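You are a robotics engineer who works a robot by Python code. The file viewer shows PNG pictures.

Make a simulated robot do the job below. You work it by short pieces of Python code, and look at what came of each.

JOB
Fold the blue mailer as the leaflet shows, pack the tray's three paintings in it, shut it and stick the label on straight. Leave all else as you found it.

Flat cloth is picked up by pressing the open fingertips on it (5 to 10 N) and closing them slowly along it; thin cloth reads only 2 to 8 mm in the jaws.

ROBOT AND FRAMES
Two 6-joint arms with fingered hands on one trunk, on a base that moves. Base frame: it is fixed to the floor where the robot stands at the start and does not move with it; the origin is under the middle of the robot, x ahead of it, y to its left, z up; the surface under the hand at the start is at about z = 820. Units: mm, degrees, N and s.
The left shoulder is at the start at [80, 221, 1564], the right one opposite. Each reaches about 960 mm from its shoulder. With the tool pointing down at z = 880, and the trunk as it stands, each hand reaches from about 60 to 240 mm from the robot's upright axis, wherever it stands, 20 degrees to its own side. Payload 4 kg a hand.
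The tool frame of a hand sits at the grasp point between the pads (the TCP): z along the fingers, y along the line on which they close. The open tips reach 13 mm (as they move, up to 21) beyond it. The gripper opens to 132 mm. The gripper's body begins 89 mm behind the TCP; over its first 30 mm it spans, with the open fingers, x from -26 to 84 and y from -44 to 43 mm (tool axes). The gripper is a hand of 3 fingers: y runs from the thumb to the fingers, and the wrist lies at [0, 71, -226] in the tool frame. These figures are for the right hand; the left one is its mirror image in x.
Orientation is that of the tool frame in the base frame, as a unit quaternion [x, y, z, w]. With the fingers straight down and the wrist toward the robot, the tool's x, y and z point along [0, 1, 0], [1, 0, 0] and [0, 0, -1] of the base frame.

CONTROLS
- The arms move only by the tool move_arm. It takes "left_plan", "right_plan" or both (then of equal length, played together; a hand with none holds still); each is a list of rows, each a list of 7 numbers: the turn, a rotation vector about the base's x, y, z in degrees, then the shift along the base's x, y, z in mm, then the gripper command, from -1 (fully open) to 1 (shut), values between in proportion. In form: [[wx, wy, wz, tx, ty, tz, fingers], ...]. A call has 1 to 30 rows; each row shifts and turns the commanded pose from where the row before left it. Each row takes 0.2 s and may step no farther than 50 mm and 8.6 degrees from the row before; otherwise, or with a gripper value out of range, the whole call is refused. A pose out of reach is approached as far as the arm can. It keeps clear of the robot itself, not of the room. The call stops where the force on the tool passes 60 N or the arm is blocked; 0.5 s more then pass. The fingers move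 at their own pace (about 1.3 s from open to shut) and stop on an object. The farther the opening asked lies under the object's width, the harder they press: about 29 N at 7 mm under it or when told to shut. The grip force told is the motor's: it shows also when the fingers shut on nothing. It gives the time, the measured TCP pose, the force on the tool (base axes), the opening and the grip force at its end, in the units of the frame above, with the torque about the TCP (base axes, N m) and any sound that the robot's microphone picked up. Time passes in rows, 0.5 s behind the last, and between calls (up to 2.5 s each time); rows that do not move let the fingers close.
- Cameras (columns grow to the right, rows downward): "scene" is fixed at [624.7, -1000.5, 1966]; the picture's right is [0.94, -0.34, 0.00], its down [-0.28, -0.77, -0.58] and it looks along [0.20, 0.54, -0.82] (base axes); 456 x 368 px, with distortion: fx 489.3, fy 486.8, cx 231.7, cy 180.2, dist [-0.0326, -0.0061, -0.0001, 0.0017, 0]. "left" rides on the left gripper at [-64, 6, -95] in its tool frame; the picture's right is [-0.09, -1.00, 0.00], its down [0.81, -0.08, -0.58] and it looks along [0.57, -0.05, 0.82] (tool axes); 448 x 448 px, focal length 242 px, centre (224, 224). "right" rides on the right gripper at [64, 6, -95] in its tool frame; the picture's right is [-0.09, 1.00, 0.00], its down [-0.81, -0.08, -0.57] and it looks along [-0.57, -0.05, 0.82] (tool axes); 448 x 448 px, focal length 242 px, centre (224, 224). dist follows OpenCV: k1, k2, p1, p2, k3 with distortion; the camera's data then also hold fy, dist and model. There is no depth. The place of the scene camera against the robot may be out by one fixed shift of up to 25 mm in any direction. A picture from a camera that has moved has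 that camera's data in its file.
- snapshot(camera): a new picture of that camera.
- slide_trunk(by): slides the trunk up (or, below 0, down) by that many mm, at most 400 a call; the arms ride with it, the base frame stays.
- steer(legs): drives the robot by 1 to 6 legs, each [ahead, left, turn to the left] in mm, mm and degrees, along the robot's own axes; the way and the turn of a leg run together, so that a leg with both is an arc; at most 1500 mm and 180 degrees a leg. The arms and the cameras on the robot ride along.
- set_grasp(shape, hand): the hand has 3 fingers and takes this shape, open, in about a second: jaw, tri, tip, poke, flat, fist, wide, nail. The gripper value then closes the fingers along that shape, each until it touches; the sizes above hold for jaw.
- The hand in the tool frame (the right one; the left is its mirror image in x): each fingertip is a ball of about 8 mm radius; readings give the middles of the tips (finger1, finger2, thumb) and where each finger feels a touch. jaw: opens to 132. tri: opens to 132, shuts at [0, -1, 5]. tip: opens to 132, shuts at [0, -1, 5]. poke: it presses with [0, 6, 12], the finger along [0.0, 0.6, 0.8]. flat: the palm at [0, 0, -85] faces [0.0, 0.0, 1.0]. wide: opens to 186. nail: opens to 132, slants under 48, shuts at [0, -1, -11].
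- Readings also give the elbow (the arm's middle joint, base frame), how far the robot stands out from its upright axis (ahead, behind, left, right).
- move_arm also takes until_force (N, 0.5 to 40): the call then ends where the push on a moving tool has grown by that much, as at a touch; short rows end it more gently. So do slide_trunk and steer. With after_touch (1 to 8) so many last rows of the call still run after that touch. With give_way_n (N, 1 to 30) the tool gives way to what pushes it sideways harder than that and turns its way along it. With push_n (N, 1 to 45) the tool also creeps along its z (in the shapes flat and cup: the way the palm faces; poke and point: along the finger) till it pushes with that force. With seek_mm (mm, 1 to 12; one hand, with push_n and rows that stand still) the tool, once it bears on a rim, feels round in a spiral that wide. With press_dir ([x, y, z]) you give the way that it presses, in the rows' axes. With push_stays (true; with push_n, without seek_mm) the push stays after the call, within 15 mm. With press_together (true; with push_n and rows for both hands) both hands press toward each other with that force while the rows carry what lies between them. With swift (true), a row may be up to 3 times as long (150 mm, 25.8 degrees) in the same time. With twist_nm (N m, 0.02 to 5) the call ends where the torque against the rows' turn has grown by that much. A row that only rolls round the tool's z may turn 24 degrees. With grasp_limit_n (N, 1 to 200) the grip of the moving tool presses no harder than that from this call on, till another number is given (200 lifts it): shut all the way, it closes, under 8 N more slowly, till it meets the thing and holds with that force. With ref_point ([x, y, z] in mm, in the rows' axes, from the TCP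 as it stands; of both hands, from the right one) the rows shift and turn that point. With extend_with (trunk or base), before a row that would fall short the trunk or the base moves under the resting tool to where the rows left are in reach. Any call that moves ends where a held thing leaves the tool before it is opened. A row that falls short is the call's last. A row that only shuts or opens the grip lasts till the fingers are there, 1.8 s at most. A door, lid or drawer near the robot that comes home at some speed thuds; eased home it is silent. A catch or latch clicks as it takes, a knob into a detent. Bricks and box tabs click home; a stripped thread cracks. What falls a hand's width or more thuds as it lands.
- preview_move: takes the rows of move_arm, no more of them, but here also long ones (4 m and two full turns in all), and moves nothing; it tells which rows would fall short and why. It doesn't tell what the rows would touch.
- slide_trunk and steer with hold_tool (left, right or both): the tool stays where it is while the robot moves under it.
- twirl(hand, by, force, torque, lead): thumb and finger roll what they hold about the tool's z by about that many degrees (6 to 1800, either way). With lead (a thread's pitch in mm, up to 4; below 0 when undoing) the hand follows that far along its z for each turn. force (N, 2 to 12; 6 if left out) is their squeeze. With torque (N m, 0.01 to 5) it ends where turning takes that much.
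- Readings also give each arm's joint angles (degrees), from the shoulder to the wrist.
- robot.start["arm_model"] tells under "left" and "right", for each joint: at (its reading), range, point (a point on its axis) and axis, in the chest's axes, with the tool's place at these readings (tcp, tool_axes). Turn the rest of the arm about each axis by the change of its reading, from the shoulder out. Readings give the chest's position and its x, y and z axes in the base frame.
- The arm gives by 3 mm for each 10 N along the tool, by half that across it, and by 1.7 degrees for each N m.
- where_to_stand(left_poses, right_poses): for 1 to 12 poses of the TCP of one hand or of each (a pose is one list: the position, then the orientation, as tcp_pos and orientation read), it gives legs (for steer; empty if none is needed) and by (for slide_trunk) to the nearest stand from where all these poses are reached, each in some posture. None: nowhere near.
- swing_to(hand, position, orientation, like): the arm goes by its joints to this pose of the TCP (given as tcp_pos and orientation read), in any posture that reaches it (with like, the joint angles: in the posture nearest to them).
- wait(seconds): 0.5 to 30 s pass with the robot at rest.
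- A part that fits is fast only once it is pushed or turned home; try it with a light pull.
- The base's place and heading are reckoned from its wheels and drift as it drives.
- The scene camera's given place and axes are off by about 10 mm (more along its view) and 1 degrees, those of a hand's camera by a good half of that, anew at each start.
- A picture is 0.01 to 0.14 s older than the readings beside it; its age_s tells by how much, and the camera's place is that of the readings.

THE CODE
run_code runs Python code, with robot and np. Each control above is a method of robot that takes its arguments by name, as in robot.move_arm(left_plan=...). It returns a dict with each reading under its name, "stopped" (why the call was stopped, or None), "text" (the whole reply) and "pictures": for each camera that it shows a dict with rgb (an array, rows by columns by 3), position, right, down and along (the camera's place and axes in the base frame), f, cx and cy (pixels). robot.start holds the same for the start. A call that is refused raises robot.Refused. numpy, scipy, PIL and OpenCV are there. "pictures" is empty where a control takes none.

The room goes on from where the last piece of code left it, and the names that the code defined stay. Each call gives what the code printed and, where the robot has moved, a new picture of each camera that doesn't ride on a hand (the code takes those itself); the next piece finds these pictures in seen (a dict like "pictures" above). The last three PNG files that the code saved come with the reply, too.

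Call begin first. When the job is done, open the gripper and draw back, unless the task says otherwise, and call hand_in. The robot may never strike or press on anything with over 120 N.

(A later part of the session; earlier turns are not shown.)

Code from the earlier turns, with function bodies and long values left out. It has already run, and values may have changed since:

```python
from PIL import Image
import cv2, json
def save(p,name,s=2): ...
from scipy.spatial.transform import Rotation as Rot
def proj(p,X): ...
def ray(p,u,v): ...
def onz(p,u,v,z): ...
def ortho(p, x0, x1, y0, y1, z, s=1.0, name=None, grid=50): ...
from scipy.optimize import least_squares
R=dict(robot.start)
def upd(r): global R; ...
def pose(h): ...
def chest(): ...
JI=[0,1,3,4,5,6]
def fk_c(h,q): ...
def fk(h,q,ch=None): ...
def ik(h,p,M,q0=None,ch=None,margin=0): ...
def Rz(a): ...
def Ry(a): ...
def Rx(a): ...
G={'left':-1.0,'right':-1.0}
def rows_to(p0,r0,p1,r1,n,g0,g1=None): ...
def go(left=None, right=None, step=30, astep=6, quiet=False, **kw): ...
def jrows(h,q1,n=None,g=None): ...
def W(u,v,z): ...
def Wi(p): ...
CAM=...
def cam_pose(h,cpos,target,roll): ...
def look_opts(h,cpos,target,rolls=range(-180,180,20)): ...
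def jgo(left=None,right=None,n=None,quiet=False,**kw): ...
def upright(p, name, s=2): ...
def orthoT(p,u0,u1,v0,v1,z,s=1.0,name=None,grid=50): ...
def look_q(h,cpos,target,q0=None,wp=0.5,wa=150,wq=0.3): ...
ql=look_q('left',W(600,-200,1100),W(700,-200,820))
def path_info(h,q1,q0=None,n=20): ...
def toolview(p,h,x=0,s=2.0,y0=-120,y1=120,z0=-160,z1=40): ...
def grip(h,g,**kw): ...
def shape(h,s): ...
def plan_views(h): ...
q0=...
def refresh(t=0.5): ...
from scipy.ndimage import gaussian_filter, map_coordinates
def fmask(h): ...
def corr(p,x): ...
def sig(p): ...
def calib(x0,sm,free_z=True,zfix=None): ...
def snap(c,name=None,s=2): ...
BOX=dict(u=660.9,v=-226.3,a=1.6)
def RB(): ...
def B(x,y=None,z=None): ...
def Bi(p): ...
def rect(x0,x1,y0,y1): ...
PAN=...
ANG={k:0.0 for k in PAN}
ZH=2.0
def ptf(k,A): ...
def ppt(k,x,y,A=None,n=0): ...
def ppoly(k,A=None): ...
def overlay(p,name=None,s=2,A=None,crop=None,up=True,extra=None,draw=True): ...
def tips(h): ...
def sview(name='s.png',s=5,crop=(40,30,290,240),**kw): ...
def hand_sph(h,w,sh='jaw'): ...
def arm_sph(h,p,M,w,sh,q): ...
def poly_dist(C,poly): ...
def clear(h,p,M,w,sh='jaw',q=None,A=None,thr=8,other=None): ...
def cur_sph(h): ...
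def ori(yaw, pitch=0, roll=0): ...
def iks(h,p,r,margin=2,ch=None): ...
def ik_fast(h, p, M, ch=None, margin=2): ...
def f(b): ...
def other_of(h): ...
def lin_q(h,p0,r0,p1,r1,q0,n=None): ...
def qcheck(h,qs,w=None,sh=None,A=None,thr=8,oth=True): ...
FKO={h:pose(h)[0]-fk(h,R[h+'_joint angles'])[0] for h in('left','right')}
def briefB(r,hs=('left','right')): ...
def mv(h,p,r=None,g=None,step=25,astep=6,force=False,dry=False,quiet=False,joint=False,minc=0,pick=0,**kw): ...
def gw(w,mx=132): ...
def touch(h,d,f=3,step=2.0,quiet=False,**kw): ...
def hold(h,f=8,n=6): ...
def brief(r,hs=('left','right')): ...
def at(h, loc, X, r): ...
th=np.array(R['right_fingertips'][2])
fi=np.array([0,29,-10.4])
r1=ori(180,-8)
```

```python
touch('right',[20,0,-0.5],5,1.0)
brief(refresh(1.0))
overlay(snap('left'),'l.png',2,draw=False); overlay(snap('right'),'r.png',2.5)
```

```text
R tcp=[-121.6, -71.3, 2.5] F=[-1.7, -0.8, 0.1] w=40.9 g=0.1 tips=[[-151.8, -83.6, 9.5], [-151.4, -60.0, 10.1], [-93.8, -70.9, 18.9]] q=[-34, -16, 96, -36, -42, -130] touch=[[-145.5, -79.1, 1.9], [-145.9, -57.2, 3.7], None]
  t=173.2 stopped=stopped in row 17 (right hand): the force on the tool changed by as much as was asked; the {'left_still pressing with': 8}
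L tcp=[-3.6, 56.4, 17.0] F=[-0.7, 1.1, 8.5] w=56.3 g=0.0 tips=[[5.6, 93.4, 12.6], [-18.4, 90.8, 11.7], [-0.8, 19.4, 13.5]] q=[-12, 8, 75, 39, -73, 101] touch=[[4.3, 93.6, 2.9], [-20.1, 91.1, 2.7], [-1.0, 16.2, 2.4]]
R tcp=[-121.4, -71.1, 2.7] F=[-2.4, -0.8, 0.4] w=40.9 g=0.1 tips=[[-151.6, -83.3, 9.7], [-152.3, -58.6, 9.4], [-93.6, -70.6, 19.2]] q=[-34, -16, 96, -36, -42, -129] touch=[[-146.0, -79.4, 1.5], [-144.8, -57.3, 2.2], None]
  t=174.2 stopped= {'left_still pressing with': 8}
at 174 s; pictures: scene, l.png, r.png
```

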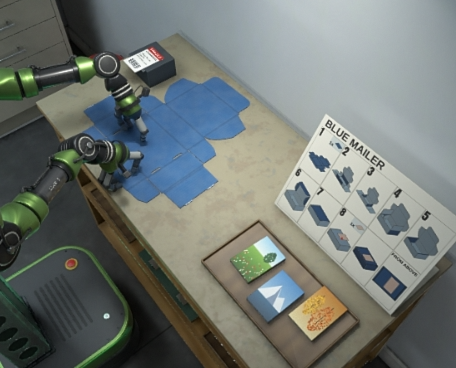

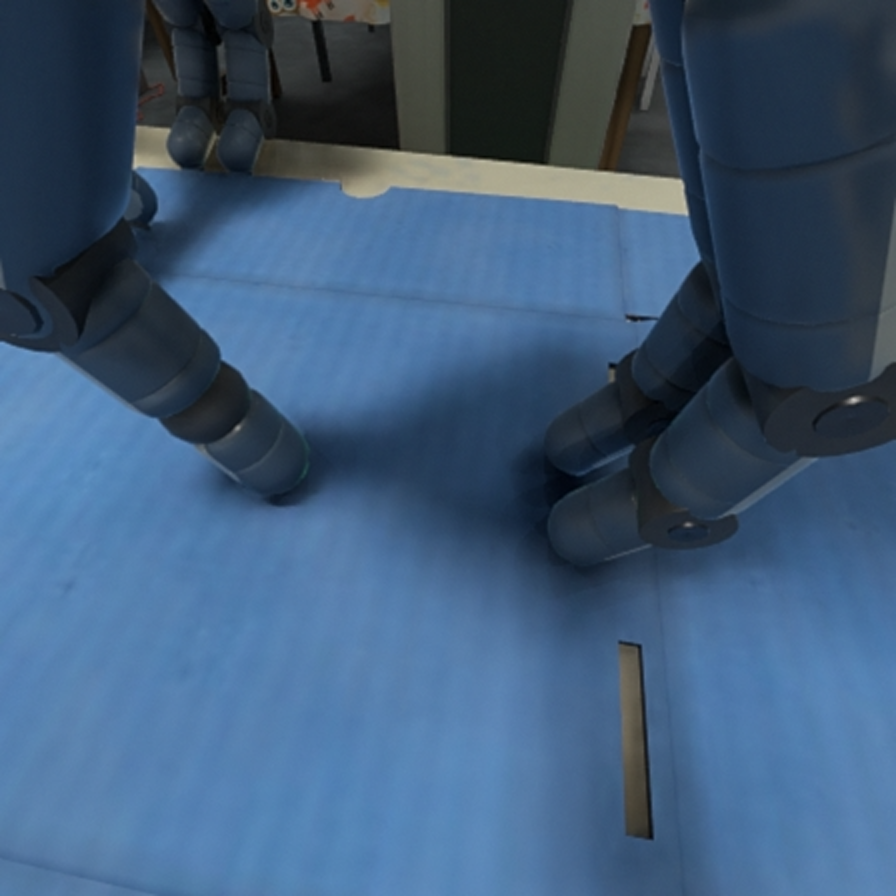

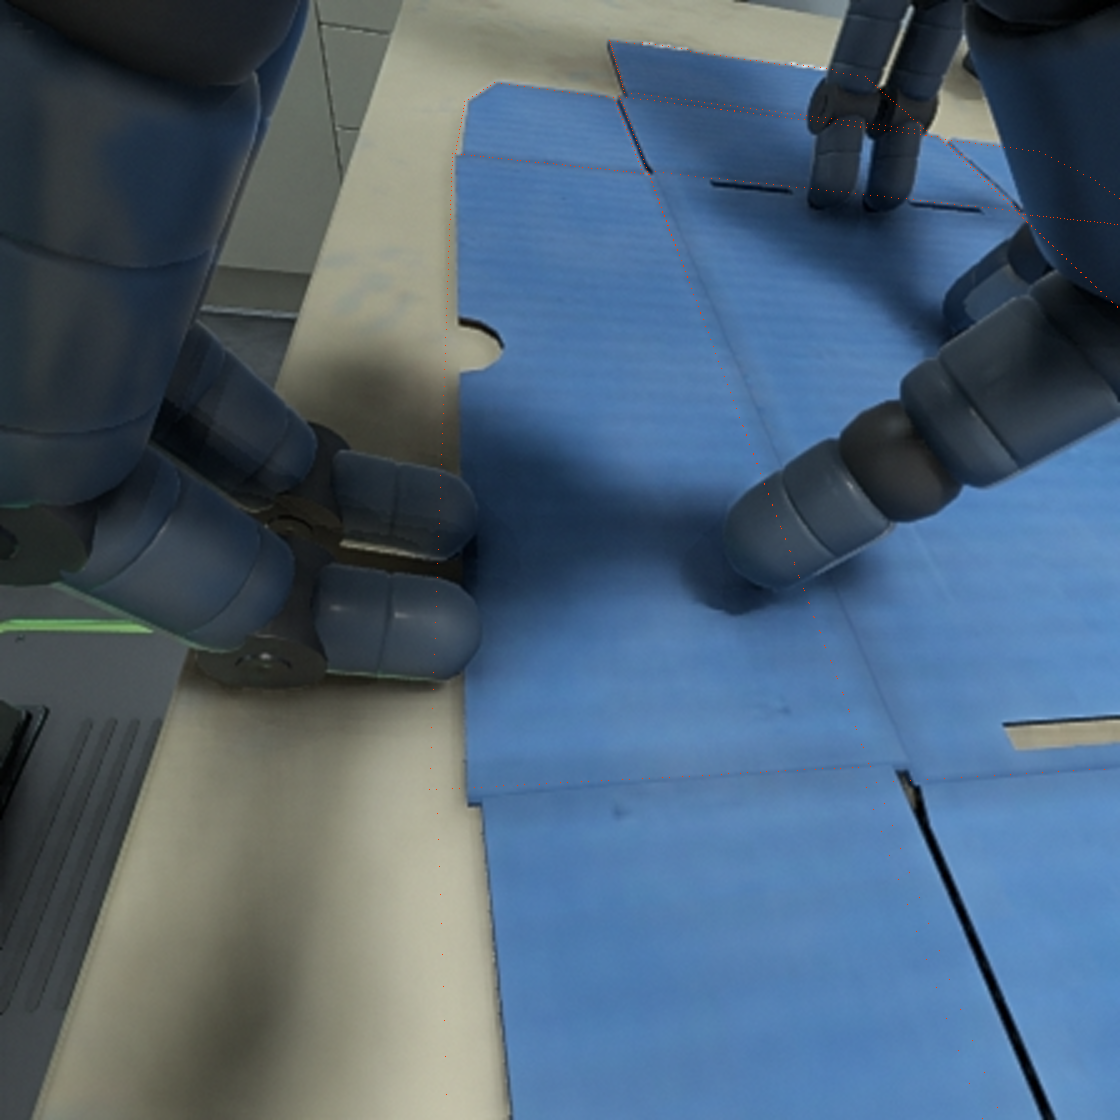

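```python
def rel(h,ds,g=None,quiet=False,**kw):
    if g is not None: G[h]=g
    r=upd(robot.move_arm(**{h+'_plan':[[0,0,0,*map(float,RB().apply(np.asarray(d,float))),G[h]] for d in ds]},**kw))
    if not quiet: brief(r,[h])
    return r
rel('right',[[0.5,0,1]]*8+[[0,0,0]]*3)
overlay(snap('left'),'l.png',2,draw=False); overlay(snap('right'),'r.png',2.5,draw=False)
```

```text
R tcp=[-115.3, -69.6, 9.8] F=[0.1, -0.0, 0.0] w=41.2 g=0.2 tips=[[-144.6, -81.9, 16.7], [-146.3, -57.2, 16.5], [-87.6, -69.2, 26.3]] q=[-34, -16, 97, -35, -43, -131]
  t=177.0 stopped= {'left_still pressing with': 8}
at 177 s; pictures: scene, l.png, r.png
```

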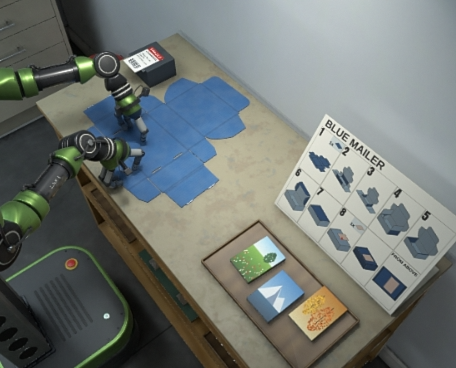

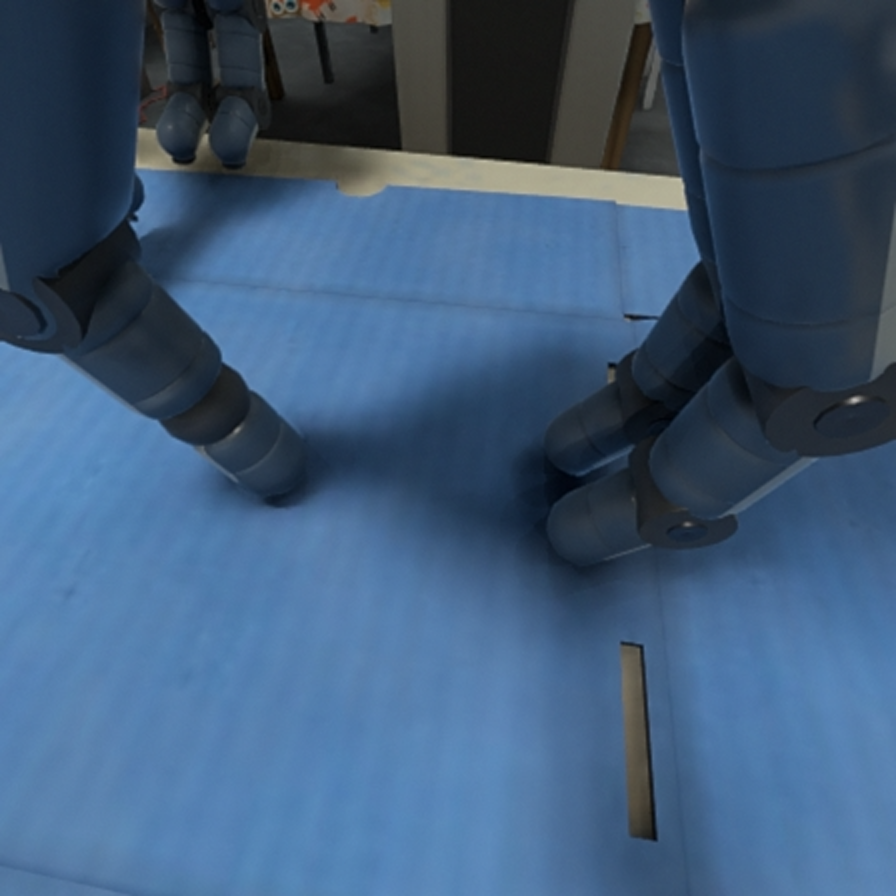

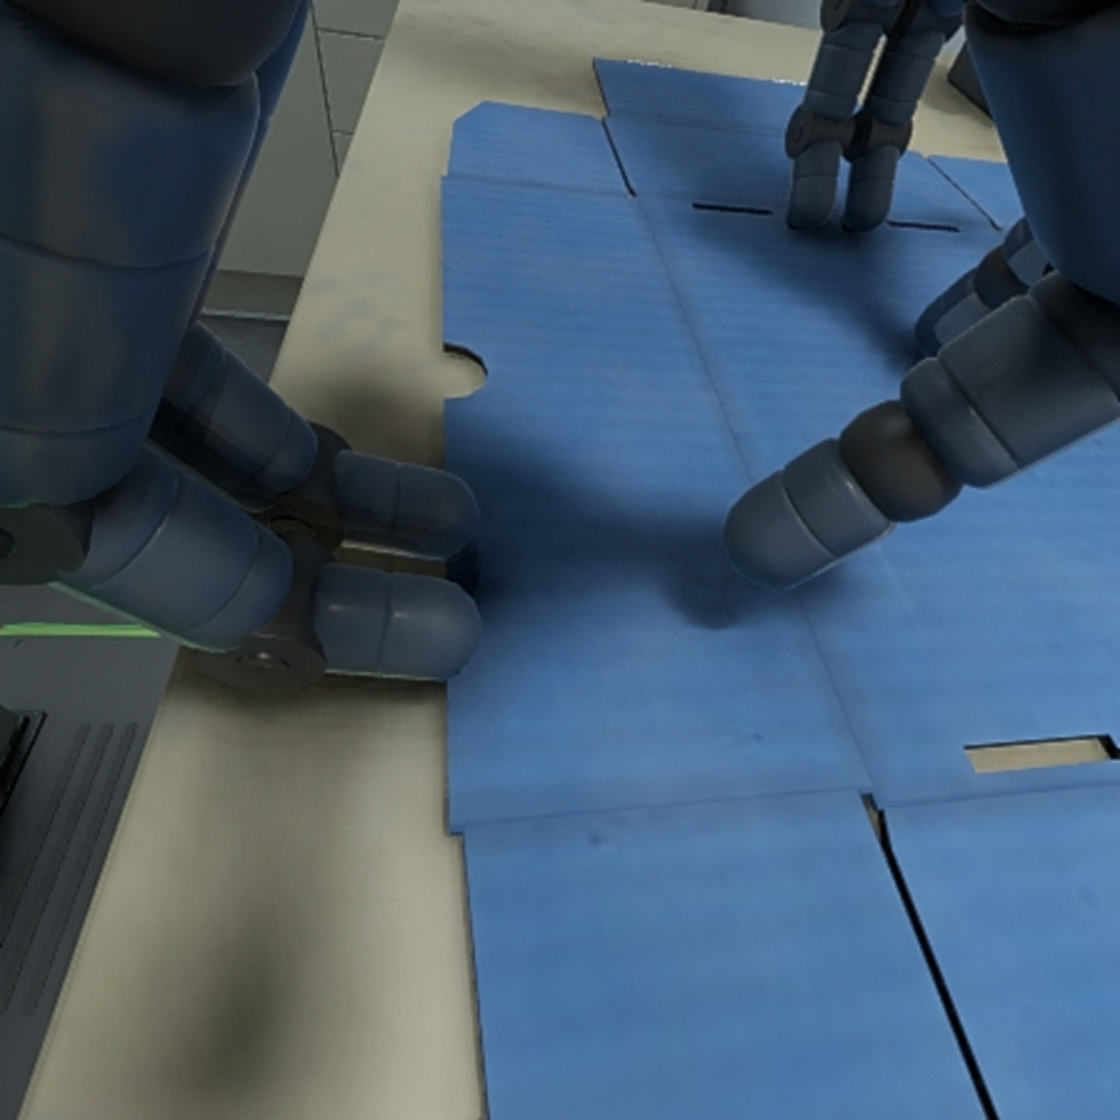

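```python
rel('right',[[0,0,15]]*6,quiet=True)
rel('left',[[0,0,15]]*6,quiet=True)
mv('right',B(-130,-150,130))
grip('left',-1)
# candidate poses: left camera looks along the right tool's x axis at its fingertips from ~110 mm
pr,rr=pose('right'); tgt=pr+rr.apply([0,0,-12])
for o in look_opts('left',tgt+RB().apply([0,150,0]),tgt+RB().apply([0,0,0]),range(-180,180,15)):
    print(round(o[0]),o[1],o[2].round(),Bi(o[3]).round(),clear('left',o[3],o[4],132,'jaw',o[2],other=cur_sph('right')))
```

```text
R tcp=[-128.8, -149.2, 129.6] F=[0.5, -0.7, 0.0] w=41.2 g=0.1 tips=[[-158.1, -161.5, 136.4], [-159.7, -136.8, 136.3], [-101.0, -148.8, 146.1]] q=[-18, -25, 124, -14, -53, -161]
  t=181.9 stopped= 
120 -75 [-36.  -0.   0.  46. 157. -95.  -2.] [-127. -114.  143.] {'table': (-0.1, 'whouse'), 'other': (3, 't3', 'palm')}
at 183 s; pictures: scene
```

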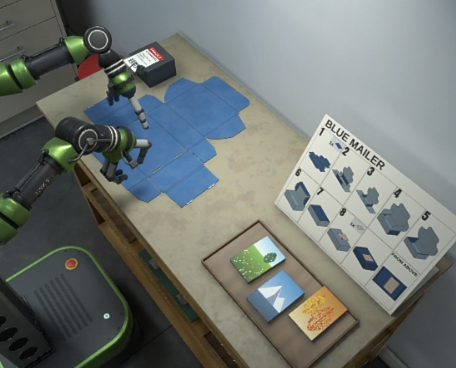

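```python
CAM['left']['p']=np.array([-64,6,-96.]);CAM['right']['p']=np.array([64,6,-96.])
res=[]
for yaw in(150,170,-150,-170):
  for roll in(20,35,50):
    for xx in(-40,20):
        rl=ori(yaw,0,roll); pl=B(xx,10,220); o=ik_fast('left',pl,rl.as_matrix(),margin=5)
        if not o: continue
        Mc=rl.as_matrix()@CAM['left']['M']; c=pl+rl.apply(CAM['left']['p']); d=Mc@np.array([0,-0.45,1]); d/=np.linalg.norm(d)
        SL=arm_sph('left',pl,rl.as_matrix(),132,'jaw',o[0])
        for sx in(1,-1):
          for sp in range(-60,61,20):
            x=sx*d; z=np.array([0,0,-1.]); z-=x*(x@z); z/=np.linalg.norm(z); z=Rot.from_rotvec(x*np.radians(sp)).apply(z); M=np.array([x,np.cross(z,x),z]).T
            pr=c+d*165-M@np.array([0,0,-12]); o2=ik_fast('right',pr,M,margin=5)
            if not o2: continue
            cl=clear('right',pr,M,42,'nail',o2[0],other=SL,thr=100)
            res.append((cl.get('other',(999,))[0],yaw,roll,xx,sx,sp,o[0],o2[0],cl.get('other')))
res.sort(key=lambda t:-t[0])
for t in res[:12]: print(t[:6],t[6].round(),t[7].round(),t[8])
```

```text
(29, 150, 20, -40, 1, -20) [ -16.    4.    0.  113. -157.   79.   -1.] [ -12.   -8.    0.   97.   43.  -39. -152.] (29, 'f1', 'f3')
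(29, 150, 20, 20, 1, -20) [ -14.   12.    0.  102. -155.   78.   -4.] [ -10.    1.    0.   87.   44.  -40. -154.] (29, 'f1', 'f3')
(29, 170, 20, -40, 1, -20) [ -20.   -0.    0.  117.    7.  -74. -160.] [  -8.    1.    0.   87. -124.   58.    7.] (29, 'f1', 'f3')
(29, 170, 20, 20, 1, -20) [ -17.    8.    0.  108.   10.  -73. -163.] [  -7.   11.    0.   76. -122.   57.    4.] (29, 'f1', 'f3')
(29, -150, 20, -40, 1, -20) [ -31.   -2.    0.  119.  -27.  -83. -114.] [ -9.  22.   0.  59.  61. -87. 160.] (29, 'f1', 'f3')
(29, -150, 20, 20, 1, -20) [ -26.    6.    0.  111.  -25.  -80. -118.] [ -9.  38.   0.  33.  62. -83. 150.] (29, 'f1', 'f3')
(29, -170, 20, -40, 1, -20) [ -25.   -2.    0.  120.  -11.  -75. -136.] [  -7.   11.    0.   75. -119.   74.   -7.] (29, 'f1', 'f3')
(29, -170, 20, 20, 1, -20) [ -21.    6.    0.  111.   -8.  -73. -140.] [  -7.   22.    0.   59. -118.   72.  -12.] (29, 'f1', 'f3')
(28, 150, 35, -40, 1, -20) [  -9.    5.    0.  107. -140.   79.   -2.] [ -14.   -7.    0.  104.   20.  -53. -137.] (28, 'f1', 'f3')
(28, 150, 35, 20, 1, -20) [  -7.   13.    0.   96. -139.   78.   -5.] [ -13.    2.    0.   94.   22.  -53. -139.] (28, 'f1', 'f3')
(28, 150, 50, -40, 1, -20) [  -3.    6.    0.   99. -125.   78.   -4.] [ -18.   -4.    0.  107.    5.  -69. -131.] (28, 'f1', 'f3')
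(28, 150, 50, 20, 1, -20) [  -2.   15.    0.   87. -124.   77.   -6.] [ -16.    5.    0.   97.    7.  -68. -133.] (28, 'f1', 'f3')
at 183 s; pictures: none, as the robot has not moved
```

```python
t=[t for t in res if t[1] in(-170,170) and t[2]==50 and t[4]==1 and t[5]==-20 and abs(t[6][4])<90 and abs(t[7][4])<90][0]; print(t)
mv('right',B(-100,-330,160))
ql=t[6]; q0=np.array(R['left_joint angles'])
mv('left',B(-5,150,200))
q0=np.array(R['left_joint angles']); print(qcheck('left',[q0+(ql-q0)*s for s in np.linspace(0,1,30)]))
jgo(left=ql)
q0=np.array(R['right_joint angles']); c=qcheck('right',[q0+(t[7]-q0)*s for s in np.linspace(0,1,30)]); print(c)
if all(v[0]>8 for v in c.values()):
    jgo(right=t[7]); refresh()
    p=snap('left'); save(p,'l.png',2)
    Image.fromarray(toolview(p,'right',0,8,-70,70,-50,20)).save('n.png')
```

```text
Traceback (most recent call last):
  File "code40", line 2, in <module>
    t=[t for t in res if t[1] in(-170,170) and t[2]==50 and t[4]==1 and t[5]==-20 and abs(t[6][4])<90 and abs(t[7][4])<90][0]; print(t)
      ~~~~~~~~~~~~~~~~~~~~~~~~~~~~~~~~~~~~~~~~~~~~~~~~~~~~~~~~~~~~~~~~~~~~~~~~~~~~~~~~~~~~~~~~~~~~~~~~~~~~~~~~~~~~~~~~~~~~^^^
IndexError: list index out of range
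at 183 s; pictures: none, as the robot has not moved
```

```python
cands=[t for t in res if abs(t[6][4])<90 and abs(t[7][4])<90 and t[0]>20 and abs(t[7][6])<165 and abs(t[6][6])<165]
t=min(cands,key=lambda t:np.abs(t[7]-np.array(R['right_joint angles'])).max()); print(t)
mv('right',B(-100,-330,160))
ql=t[6]
mv('left',B(-5,150,200))
q0=np.array(R['left_joint angles']); print(qcheck('left',[q0+(ql-q0)*s for s in np.linspace(0,1,30)]))
jgo(left=ql)
q0=np.array(R['right_joint angles']); c=qcheck('right',[q0+(t[7]-q0)*s for s in np.linspace(0,1,30)]); print(c)
if all(v[0]>8 for v in c.values()):
    jgo(right=t[7]); refresh()
    p=snap('left'); save(p,'l.png',2)
    Image.fromarray(toolview(p,'right',0,8,-70,70,-50,20)).save('n.png')
```

```text
(24, 170, 35, -40, 1, 0, array([ -11.39689381,   -2.53816759,    0.        ,  115.27914815,
         25.40145571,  -68.07083296, -163.01700147]), array([ -15.4354465 ,   -9.93536681,    0.        ,  105.02218229,
         22.46064139,  -42.09413587, -150.60678475]), (24, 'f1', 'f3'))
R tcp=[-99.6, -330.1, 159.4] F=[-0.1, -0.4, 1.0] w=41.2 g=0.1 tips=[[-128.9, -342.4, 166.3], [-130.6, -317.7, 166.2], [-71.8, -329.5, 175.8]] q=[25, -17, 123, 22, -64, 150]
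  t=194.5 stopped= 
L tcp=[-3.2, 149.9, 200.7] F=[-0.2, -0.5, -0.4] w=131.0 g=0.1 tips=[[1.8, 224.6, 195.8], [-21.0, 222.2, 195.6], [3.9, 74.9, 196.9]] q=[1, 8, 107, 41, -105, 111]
  t=196.2 stopped= 
{}
L tcp=[-34.7, 7.4, 218.4] F=[-0.2, 0.2, 0.1] w=131.0 g=0.2 tips=[[-106.7, 26.2, 208.4], [-109.2, 7.4, 221.5], [39.2, -6.8, 214.4]] q=[-12, -2, 115, 25, -68, -162]
  t=204.9 stopped= 
{'other': (5, 'f1', 'f3')}
at 205 s; pictures: scene
```

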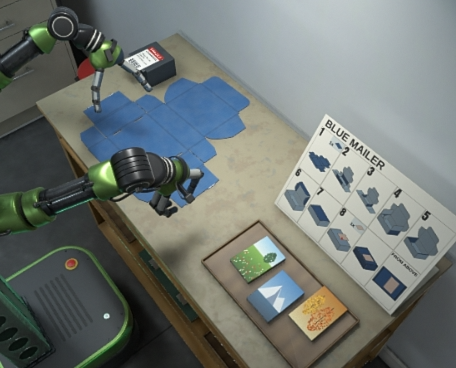

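```python
def jmv(h,q,minc=5,**kw):
    q0=np.array(R[h+'_joint angles']); q=np.array(q,float); c=qcheck(h,[q0+(q-q0)*s for s in np.linspace(0,1,30)[1:]])
    if c: print(' clear',c)
    if any(v[0]<minc for v in c.values()): raise Exception('too close')
    return jgo(**{h:q},**kw)
qa=t[7].copy(); qa[0]+=25
jmv('right',qa); jmv('right',t[7]); refresh()
p=snap('left'); save(p,'l.png',2)
Image.fromarray(toolview(p,'right',0,8,-70,70,-50,20)).save('n.png')
```

```text
R tcp=[15.0, -182.7, 137.9] F=[0.5, -0.1, 0.8] w=41.2 g=0.0 tips=[[-17.4, -180.7, 137.4], [-8.9, -165.3, 154.7], [35.2, -206.3, 146.8]] q=[10, -10, 105, 23, -42, -151]
  t=214.3 stopped= 
 clear {'other': (23, 'f1', 'f3')}
R tcp=[-39.3, 9.3, 137.7] F=[-0.6, 0.2, -0.1] w=41.2 g=0.0 tips=[[-69.6, -2.6, 137.1], [-68.4, 15.1, 154.4], [-11.1, -3.5, 146.8]] q=[-16, -10, 105, 22, -42, -150]
  t=216.0 stopped=
at 217 s; pictures: scene, l.png, n.png
```

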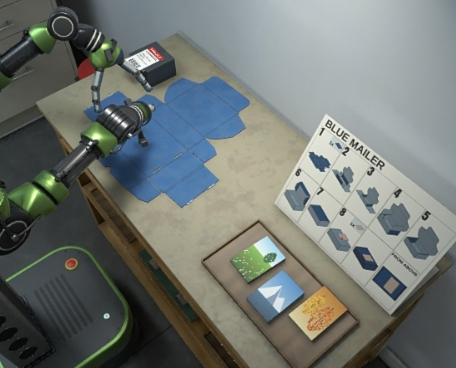

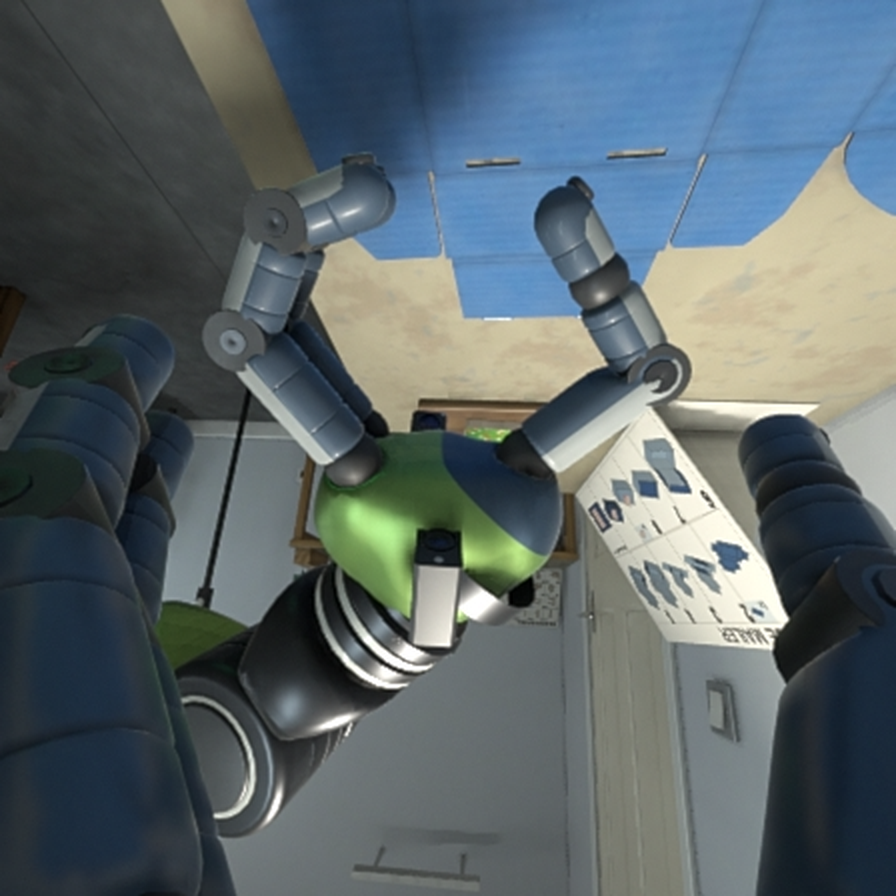

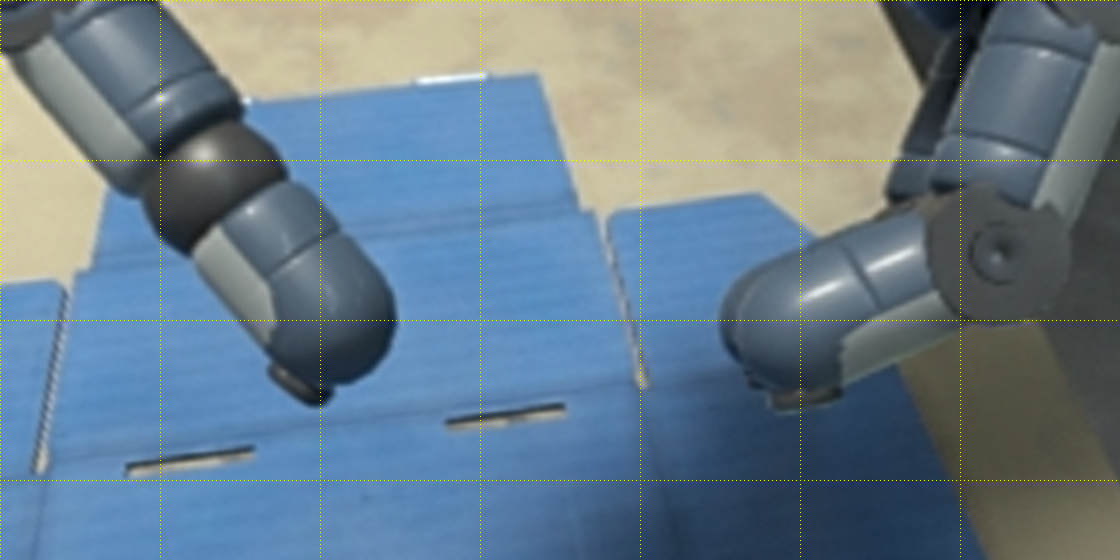

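```python
def robot_mask(p,grow=6):
    H,Wd=p['rgb'].shape[:2]; m=np.zeros((H,Wd),np.uint8)
    for h in('left','right'):
        C,r,L=cur_sph(h); _,_,J=fk(h,R[h+'_joint angles'])
        C=np.vstack([C,np.linspace(J[1],J[3],8)]); r=np.r_[r,[65]*8]
        z=(C-p['position'])@p['along']; uv=proj(p,C)
        for a,zz,rr,c in zip(uv,z,r,C):
            d=np.linalg.norm(c-p['position'])
            if zz>12 and d>rr+12 and abs(a).max()<3000: cv2.circle(m,(int(a[0]),int(a[1])),int(p['f']*(rr+grow*min(1,d/200))/zz*d/zz**0.0/d*(d/zz)**0.7),1,-1)
    m[:2]=1;m[-2:]=1;m[:,:2]=1;m[:,-2:]=1
    return m
def snapm(c):
    p=snap(c); p['mask']=robot_mask(p); return p
from scipy.ndimage import distance_transform_edt as edt
def blue_sd(p):
    a=cv2.GaussianBlur(p['rgb'].astype(np.float32),(0,0),0.6); c=(a[...,2]-a[...,0])/(a[...,2]+a[...,0]+10)
    c2=cv2.resize(c,None,fx=2,fy=2,interpolation=cv2.INTER_LINEAR); b=c2>0.17
    b=cv2.morphologyEx(b.astype(np.uint8),cv2.MORPH_CLOSE,np.ones((5,5),np.uint8))>0
    return (np.where(b,-edt(b)+0.5,edt(~b)-0.5))/2
def setp(names,x):
    for n,v in zip(names,x):
        if n in BOX: BOX[n]=float(v)
        else: ANG[n]=float(v)
def getp(names): return np.array([BOX[n] if n in BOX else ANG[n] for n in names])
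EP={}
for k in PAN:
    pl=np.array(PAN[k][3],float); e=[]
    for i in range(len(pl)):
        a,b=pl[i],pl[(i+1)%len(pl)]; n=max(1,int(np.linalg.norm(b-a)/7)); e+= [a+(b-a)*(j+0.5)/n for j in range(n)]
    EP[k]=np.c_[np.array(e),np.full(len(e),ZH)]
def allpts():
    o=[]
    for k in PAN:
        M,t=ptf(k,ANG); o.append(EP[k]@M.T+t)
    return B(np.vstack(o))
def fit_sil(views,names,iters=4,gate=(14,8,5,3),verbose=True):
    SD=[blue_sd(p) for p in views]
    for it in range(iters):
        X=allpts(); sel=[]
        for p,sd in zip(views,SD):
            H,Wd=p['rgb'].shape[:2]; m=np.zeros((H*2,Wd*2),np.uint8)
            for k in PAN:
                Q=B(ppoly(k)); Q=np.vstack([np.linspace(Q[i],Q[(i+1)%len(Q)],8) for i in range(len(Q))]); z=(Q-p['position'])@p['along']; Q=Q[z>15]
                if len(Q)>2: cv2.fillPoly(m,[np.round((proj(p,Q)*2-0.5)*4).astype(np.int32)],1,shift=2)
            m=cv2.morphologyEx(m,cv2.MORPH_CLOSE,np.ones((11,11),np.uint8)); di=edt(m)
            uv=proj(p,X); ok=(uv[:,0]>3)&(uv[:,0]<Wd-3)&(uv[:,1]>3)&(uv[:,1]<H-3); iu=np.clip(uv,0,[Wd-1,H-1])
            ok&=di[(iu[:,1]*2).astype(int),(iu[:,0]*2).astype(int)]<2.5
            ok&=cv2.dilate(p['mask'],np.ones((5,5),np.uint8))[iu[:,1].astype(int),iu[:,0].astype(int)]==0
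            ok&=np.abs(map_coordinates(sd,[iu[:,1]*2-0.5,iu[:,0]*2-0.5],order=1))<gate[min(it,len(gate)-1)]*(0.5 if 'dist' in p else 1)
            sel.append(ok)
        x0=getp(names)
        def f(x):
            setp(names,x); X=allpts(); o=[]
            for p,sd,ok in zip(views,SD,sel):
                uv=proj(p,X[ok]); o.append(map_coordinates(sd,[uv[:,1]*2-0.5,uv[:,0]*2-0.5],order=1,mode='nearest'))
            return np.r_[np.concatenate(o),0.03*(x-x0)]
        def jac(x):
            J=[]
            for i in range(len(x)):
                d=np.zeros(len(x)); d[i]=0.3; J.append((f(x+d)-f(x-d))/0.6)
            return np.array(J).T
        s=least_squares(f,x0,jac=jac,loss='soft_l1',f_scale=1.0,max_nfev=15); setp(names,s.x)
    if verbose: print('fit',dict(zip(names,s.x.round(1).tolist())),'n',[int(o.sum()) for o in sel],'rms',np.sqrt(np.mean(s.fun**2)).round(2))
qa=np.array(R['right_joint angles']); qa[0]+=30
jmv('right',qa,quiet=True); grip('right',-1); shape('right','jaw')
mv('left',B(-5,55,160),ori(95,0))
refresh(); vs=[snapm('left'),snapm('right'),snapm('scene')]
fit_sil(vs,['u','v','a']); overlay(vs[0],'l.png',2); overlay(vs[1],'r.png',2)
Image.fromarray(np.hstack([v['rgb']//(1+v['mask'][...,None]*2) for v in vs[:2]]).astype(np.uint8)).save('m.png')
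```

```text
clear {'other': (27, 'f1', 'f3')}
L tcp=[-4.4, 56.1, 160.9] F=[0.5, -0.6, 0.2] w=131.0 g=0.1 tips=[[0.8, 130.7, 155.6], [-22.1, 128.3, 155.4], [2.4, -18.9, 157.5]] q=[-12, 8, 100, 38, -92, 116]
  t=230.3 stopped= 
fit {'u': 664.3, 'v': -224.1, 'a': 3.0} n [0, 0, 196] rms 0.44
at 231 s; pictures: scene, l.png, r.png, m.png
```

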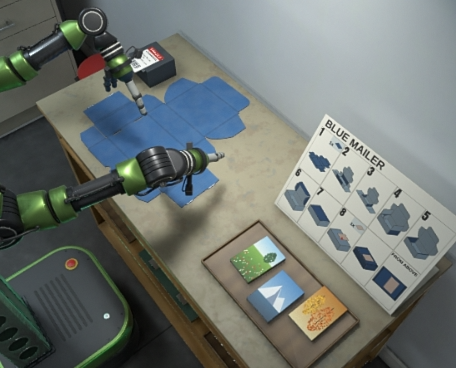

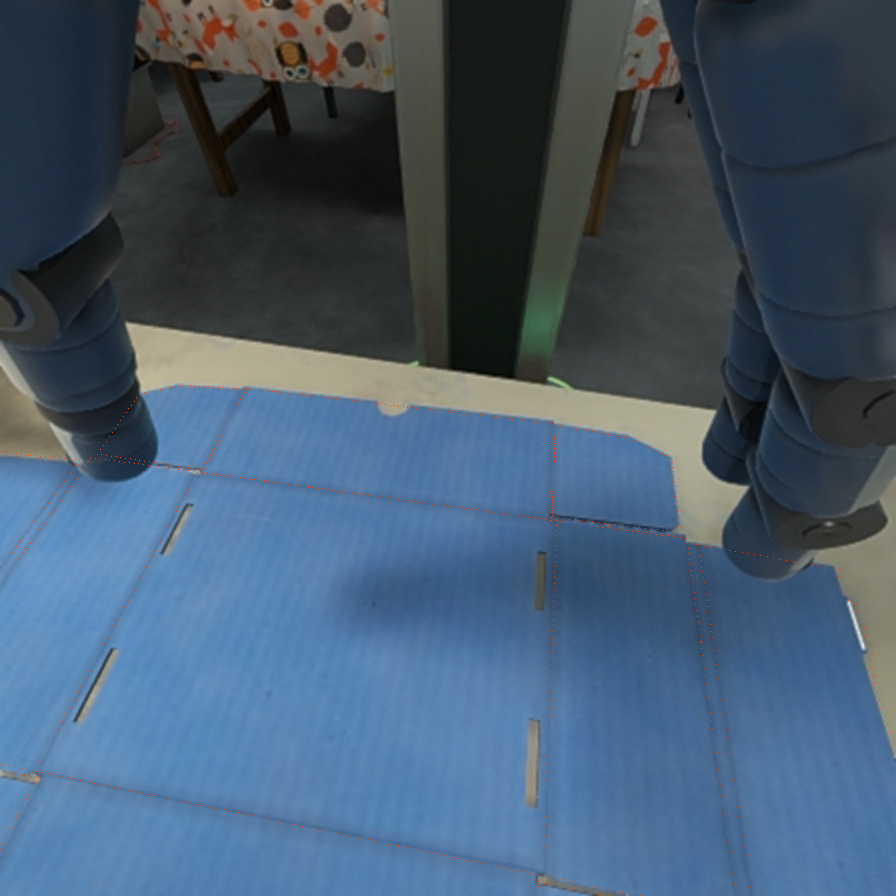

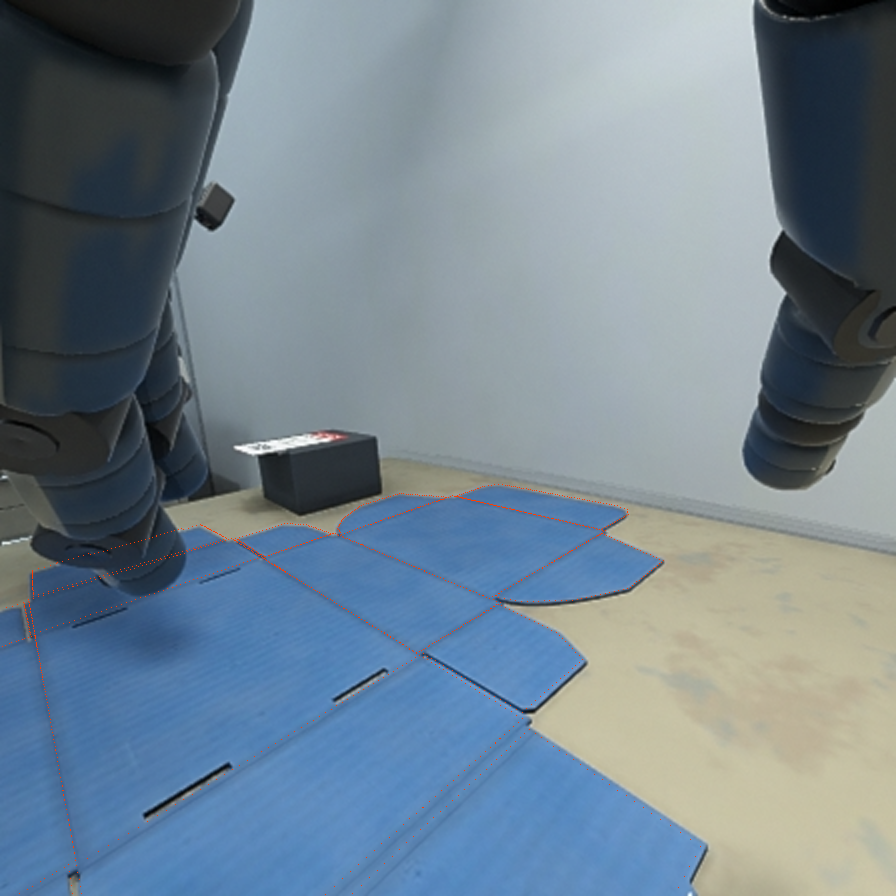

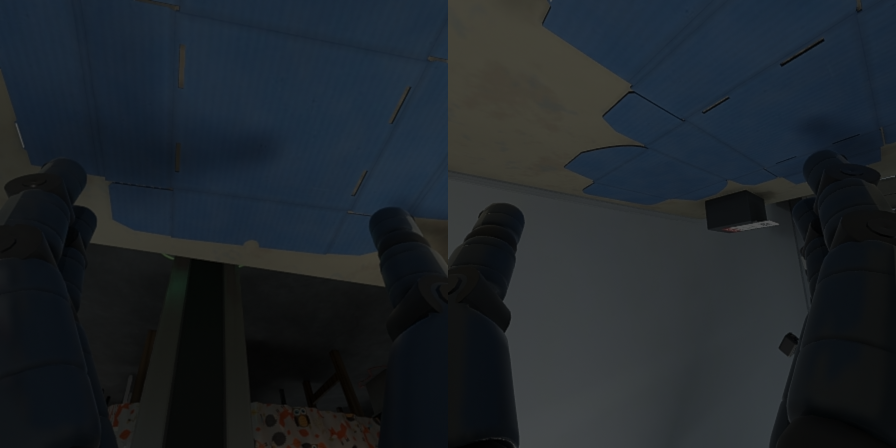

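```python
def robot_mask(p,own=None,grow=4):
    H,Wd=p['rgb'].shape[:2]; uu,vv=np.meshgrid(np.arange(1,Wd,2),np.arange(1,H,2))
    D=p['along']+((uu-p['cx'])/p['f'])[...,None]*p['right']+((vv-p['cy'])/p['f'])[...,None]*p['down']; D/=np.linalg.norm(D,axis=2,keepdims=True)
    m=np.zeros(uu.shape,bool)
    for h in('left','right'):
        C,r,L=cur_sph(h); _,_,J=fk(h,R[h+'_joint angles'])
        if h==own:
            k=[i for i,l in enumerate(L) if l[0] in'ft' and l!='fore']; C=C[k]; r=r[k]
        else: C=np.vstack([C,np.linspace(J[1],J[3],8)]); r=np.r_[r,[65]*8]
        for c,rr in zip(C,r):
            e=c-p['position']; t=D@e; m|=(t>0)&(e@e-t*t<(rr+grow)**2)
    m=cv2.resize(m.astype(np.uint8),(Wd,H),interpolation=cv2.INTER_NEAREST); m[:2]=1;m[-2:]=1;m[:,:2]=1;m[:,-2:]=1
    return m
def snapm(c):
    p=snap(c); p['mask']=robot_mask(p,c); return p
vs=[snapm('left'),snapm('right'),snapm('scene')]
fit_sil(vs,['u','v','a'])
Image.fromarray(np.hstack([v['rgb']//(1+v['mask'][...,None]*2) for v in vs[:2]]).astype(np.uint8)).save('m.png')
jmv('right',[25,-5,0,115,0,-100,0],quiet=True)
mv('left',B(0,18,28),ori(90,0))
touch('left',[0,0,-18],3,1.5)
hold('left',7)
d=W(-78,0,0)/12; da=-BOX['a']/12
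r=upd(robot.move_arm(left_plan=[[0,0,da,*map(float,d),G['left']]]*12+[[0,0,0,0,0,0,G['left']]]*3,push_n=7,push_stays=True))
BOX['u']-=78; BOX['a']=0; brief(r,['left'])
vs=[snapm('left'),snapm('scene')]; fit_sil(vs,['u','v','a']); overlay(vs[0],'l.png',2); sview()
```

```text
fit {'u': 663.8, 'v': -226.4, 'a': 3.4} n [69, 151, 197] rms 0.68
L tcp=[1.0, 17.8, 27.9] F=[0.4, 0.3, -0.1] w=131.0 g=0.1 tips=[[12.1, 91.8, 22.5], [-10.9, 91.2, 22.3], [1.8, -57.5, 24.6]] q=[-16, 11, 74, 39, -73, 102]
  t=237.6 stopped= 
L tcp=[1.8, 16.6, 16.0] F=[-1.5, 0.3, 2.5] w=131.6 g=0.0 tips=[[12.9, 90.6, 10.7], [-10.1, 90.0, 10.5], [2.6, -58.7, 12.6]] q=[-16, 12, 70, 40, -71, 101] touch=[[13.5, 90.7, 4.1], [-10.5, 90.6, 3.3], [1.9, -59.1, 3.0]]
  t=240.3 stopped=stopped in row 11 (left hand): the force on the tool changed by as much as was asked; the  
L tcp=[2.4, 17.9, 14.9] F=[-1.2, 0.2, 5.1] w=131.6 g=0.0 tips=[[13.6, 92.0, 9.8], [-9.6, 92.7, 10.0], [3.3, -57.4, 11.3]] q=[-16, 12, 70, 40, -71, 101] touch=[[13.5, 92.0, 3.4], [-9.9, 93.0, 4.0], [2.7, -57.6, 3.7]]
  t=242.2 stopped= {'left_still pressing with': 7}
L tcp=[1.4, 17.5, 14.6] F=[3.3, -0.2, 7.0] w=131.6 g=0.0 tips=[[13.0, 91.5, 9.5], [-10.4, 90.3, 9.6], [2.0, -57.8, 11.1]] q=[-20, 1, 84, 39, -72, 102] touch=[[13.2, 91.2, 2.6], [-11.0, 90.0, 2.8], [1.3, -56.8, 2.8]]
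  t=245.4 stopped= {'left_still pressing with': 7}
fit {'u': 635.3, 'v': -225.3, 'a': 4.9} n [29, 169] rms 0.63
at 245 s; pictures: scene, m.png, l.png, s.png
```

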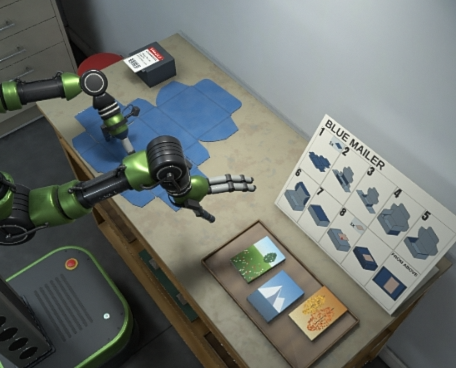

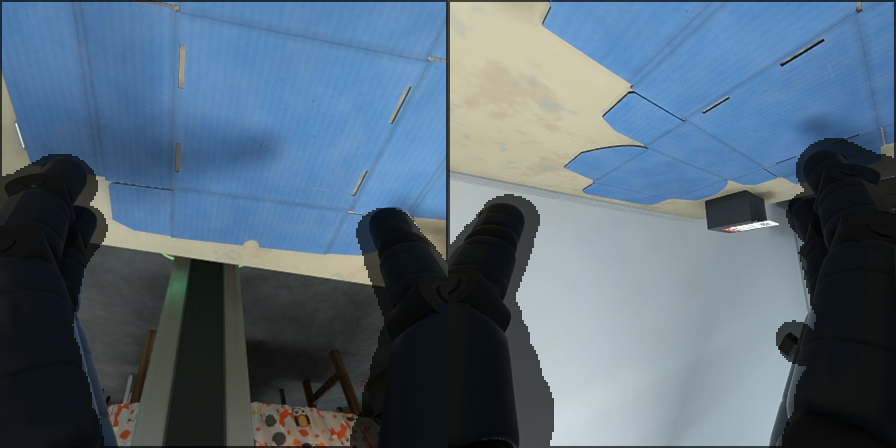

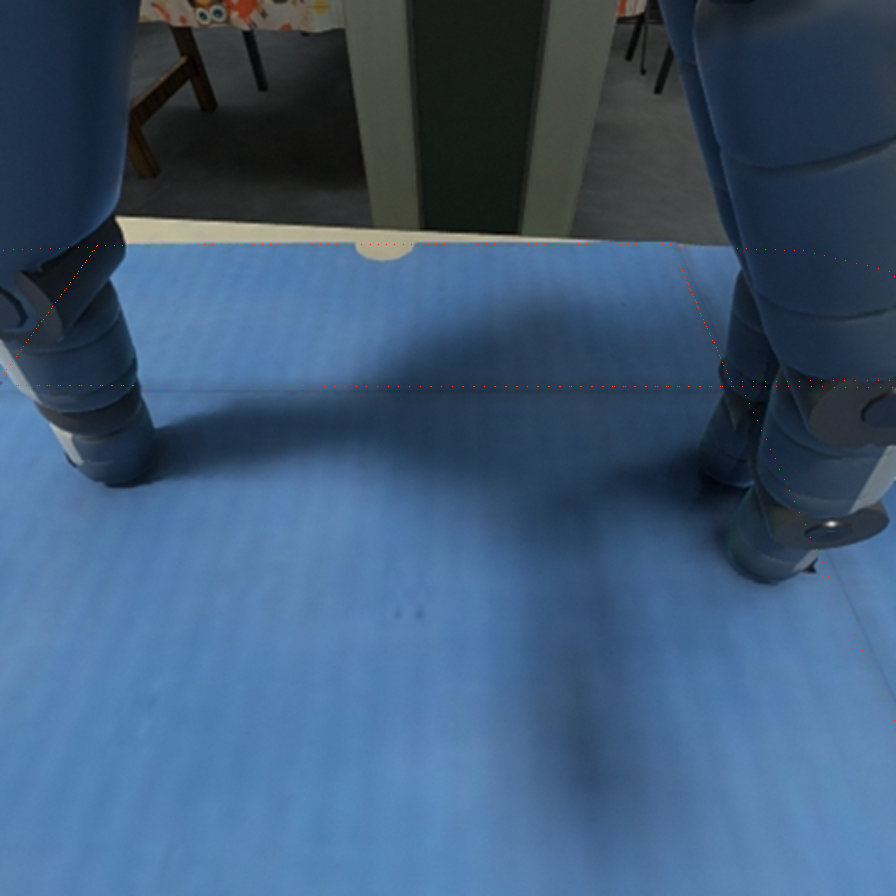

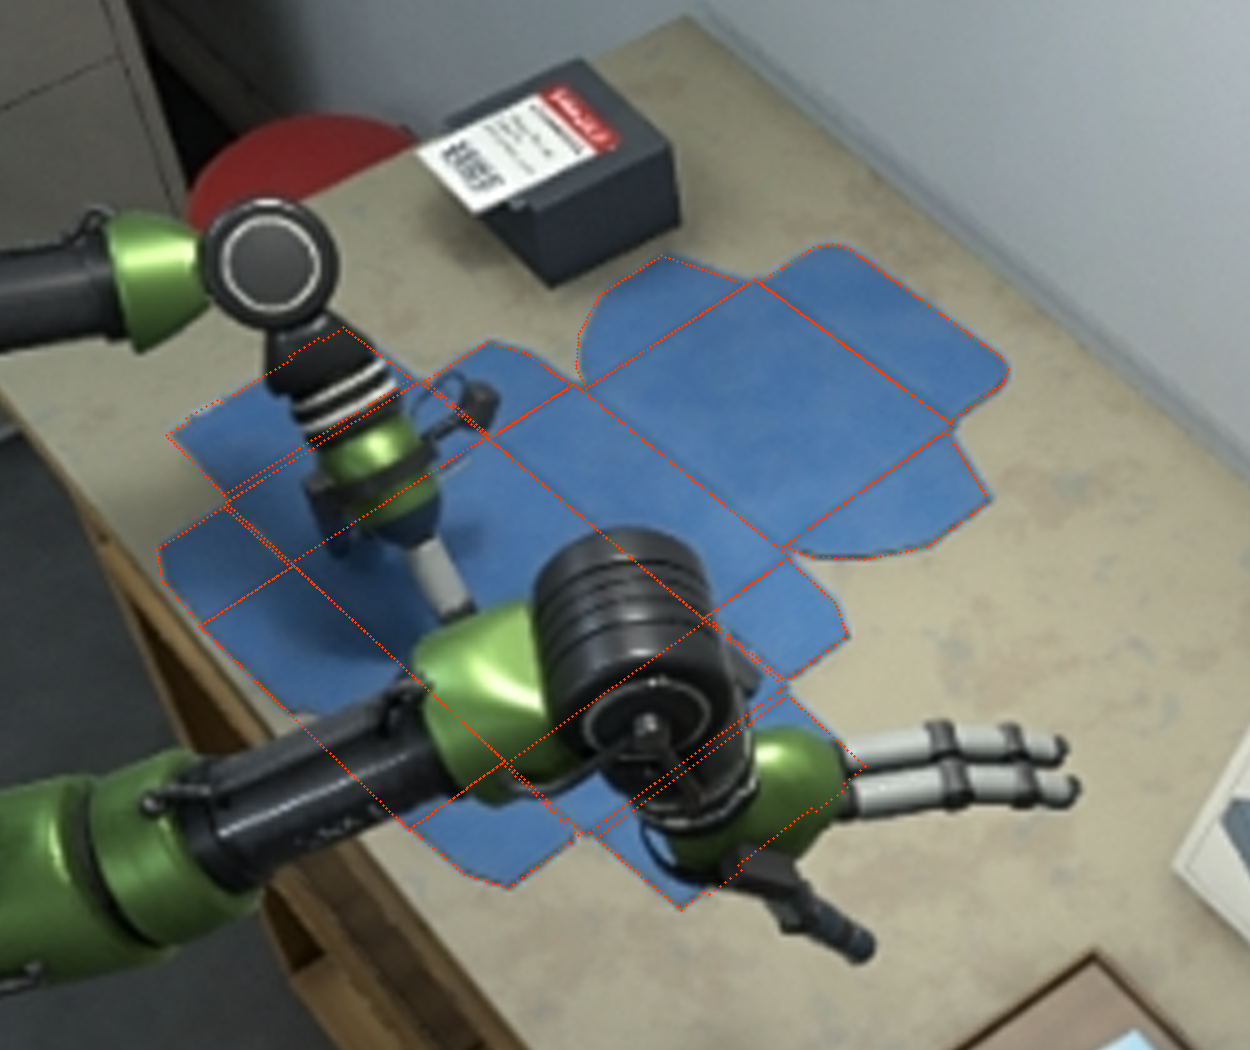

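```python
rel('left',[[0,0,15]]*6,quiet=True)
TH_OPEN=np.array([0,-75,4.])
rL=ori(-70,30); rR=ori(70,30)
mv('left',at('left',TH_OPEN,[92,222,90],rL),rL)
mv('right',at('right',TH_OPEN,[92,-222,90],rR),rR)
mv('left',at('left',R['left_fingertips'][2],[92,222,18],rL),rL)
mv('right',at('right',R['right_fingertips'][2],[92,-222,18],rR),rR)
touch('left',[0,0,-14],2,1.0); touch('right',[0,0,-14],2,1.0)
brief(refresh(1.0))
sview()
```

```text
L tcp=[112.5, 161.1, 130.7] F=[-0.6, 0.6, 0.2] w=132.1 g=0.2 tips=[[123.3, 93.7, 161.9], [146.8, 102.1, 162.8], [90.9, 219.3, 89.4]] q=[0, 16, 86, -9, -105, -67]
  t=253.5 stopped= 
R tcp=[114.2, -163.7, 131.6] F=[0.4, 0.4, -0.1] w=131.8 g=0.0 tips=[[125.5, -96.6, 164.7], [147.9, -104.9, 164.6], [92.6, -223.0, 90.4]] q=[-3, 23, 76, -10, -101, -74]
  t=257.8 stopped= 
L tcp=[114.3, 165.6, 60.1] F=[0.2, 0.0, 1.2] w=132.1 g=0.0 tips=[[125.1, 98.2, 91.6], [148.6, 106.6, 92.4], [92.6, 223.6, 18.6]] q=[1, 16, 74, -9, -94, -65]
  t=259.0 stopped= 
R tcp=[114.5, -162.3, 58.7] F=[0.6, 0.5, 0.0] w=131.8 g=0.1 tips=[[126.0, -95.3, 91.9], [148.4, -103.5, 91.6], [92.9, -221.6, 17.4]] q=[-3, 24, 62, -10, -89, -72]
  t=260.1 stopped= 
L tcp=[114.8, 164.8, 50.9] F=[-0.2, -0.5, -0.1] w=130.9 g=0.0 tips=[[125.6, 97.3, 82.1], [149.1, 105.7, 83.0], [93.1, 224.5, 10.6]] q=[1, 16, 72, -9, -92, -65]
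  t=262.8 stopped=stopped in row 11 (left hand): the force on the tool changed by as much as was asked; the  
R tcp=[114.7, -162.8, 50.4] F=[0.2, 0.1, -0.3] w=130.6 g=0.0 tips=[[126.2, -95.7, 83.3], [148.6, -103.9, 83.1], [93.0, -222.3, 9.4]] q=[-3, 24, 60, -10, -87, -72]
  t=265.4 stopped=stopped in row 10 (right hand): the force on the tool changed by as much as was asked; the 
L tcp=[114.7, 164.5, 50.9] F=[0.1, -0.1, 0.0] w=130.9 g=0.0 tips=[[125.5, 97.1, 82.1], [149.0, 105.5, 83.0], [93.0, 224.3, 10.6]] q=[1, 16, 72, -9, -92, -65]
R tcp=[114.6, -162.8, 50.6] F=[-0.1, 0.1, -0.4] w=130.6 g=0.1 tips=[[126.2, -95.7, 83.7], [148.5, -104.0, 83.4], [92.8, -222.1, 9.5]] q=[-3, 24, 60, -10, -87, -72]
  t=266.4 stopped=
at 266 s; pictures: scene, s.png
```

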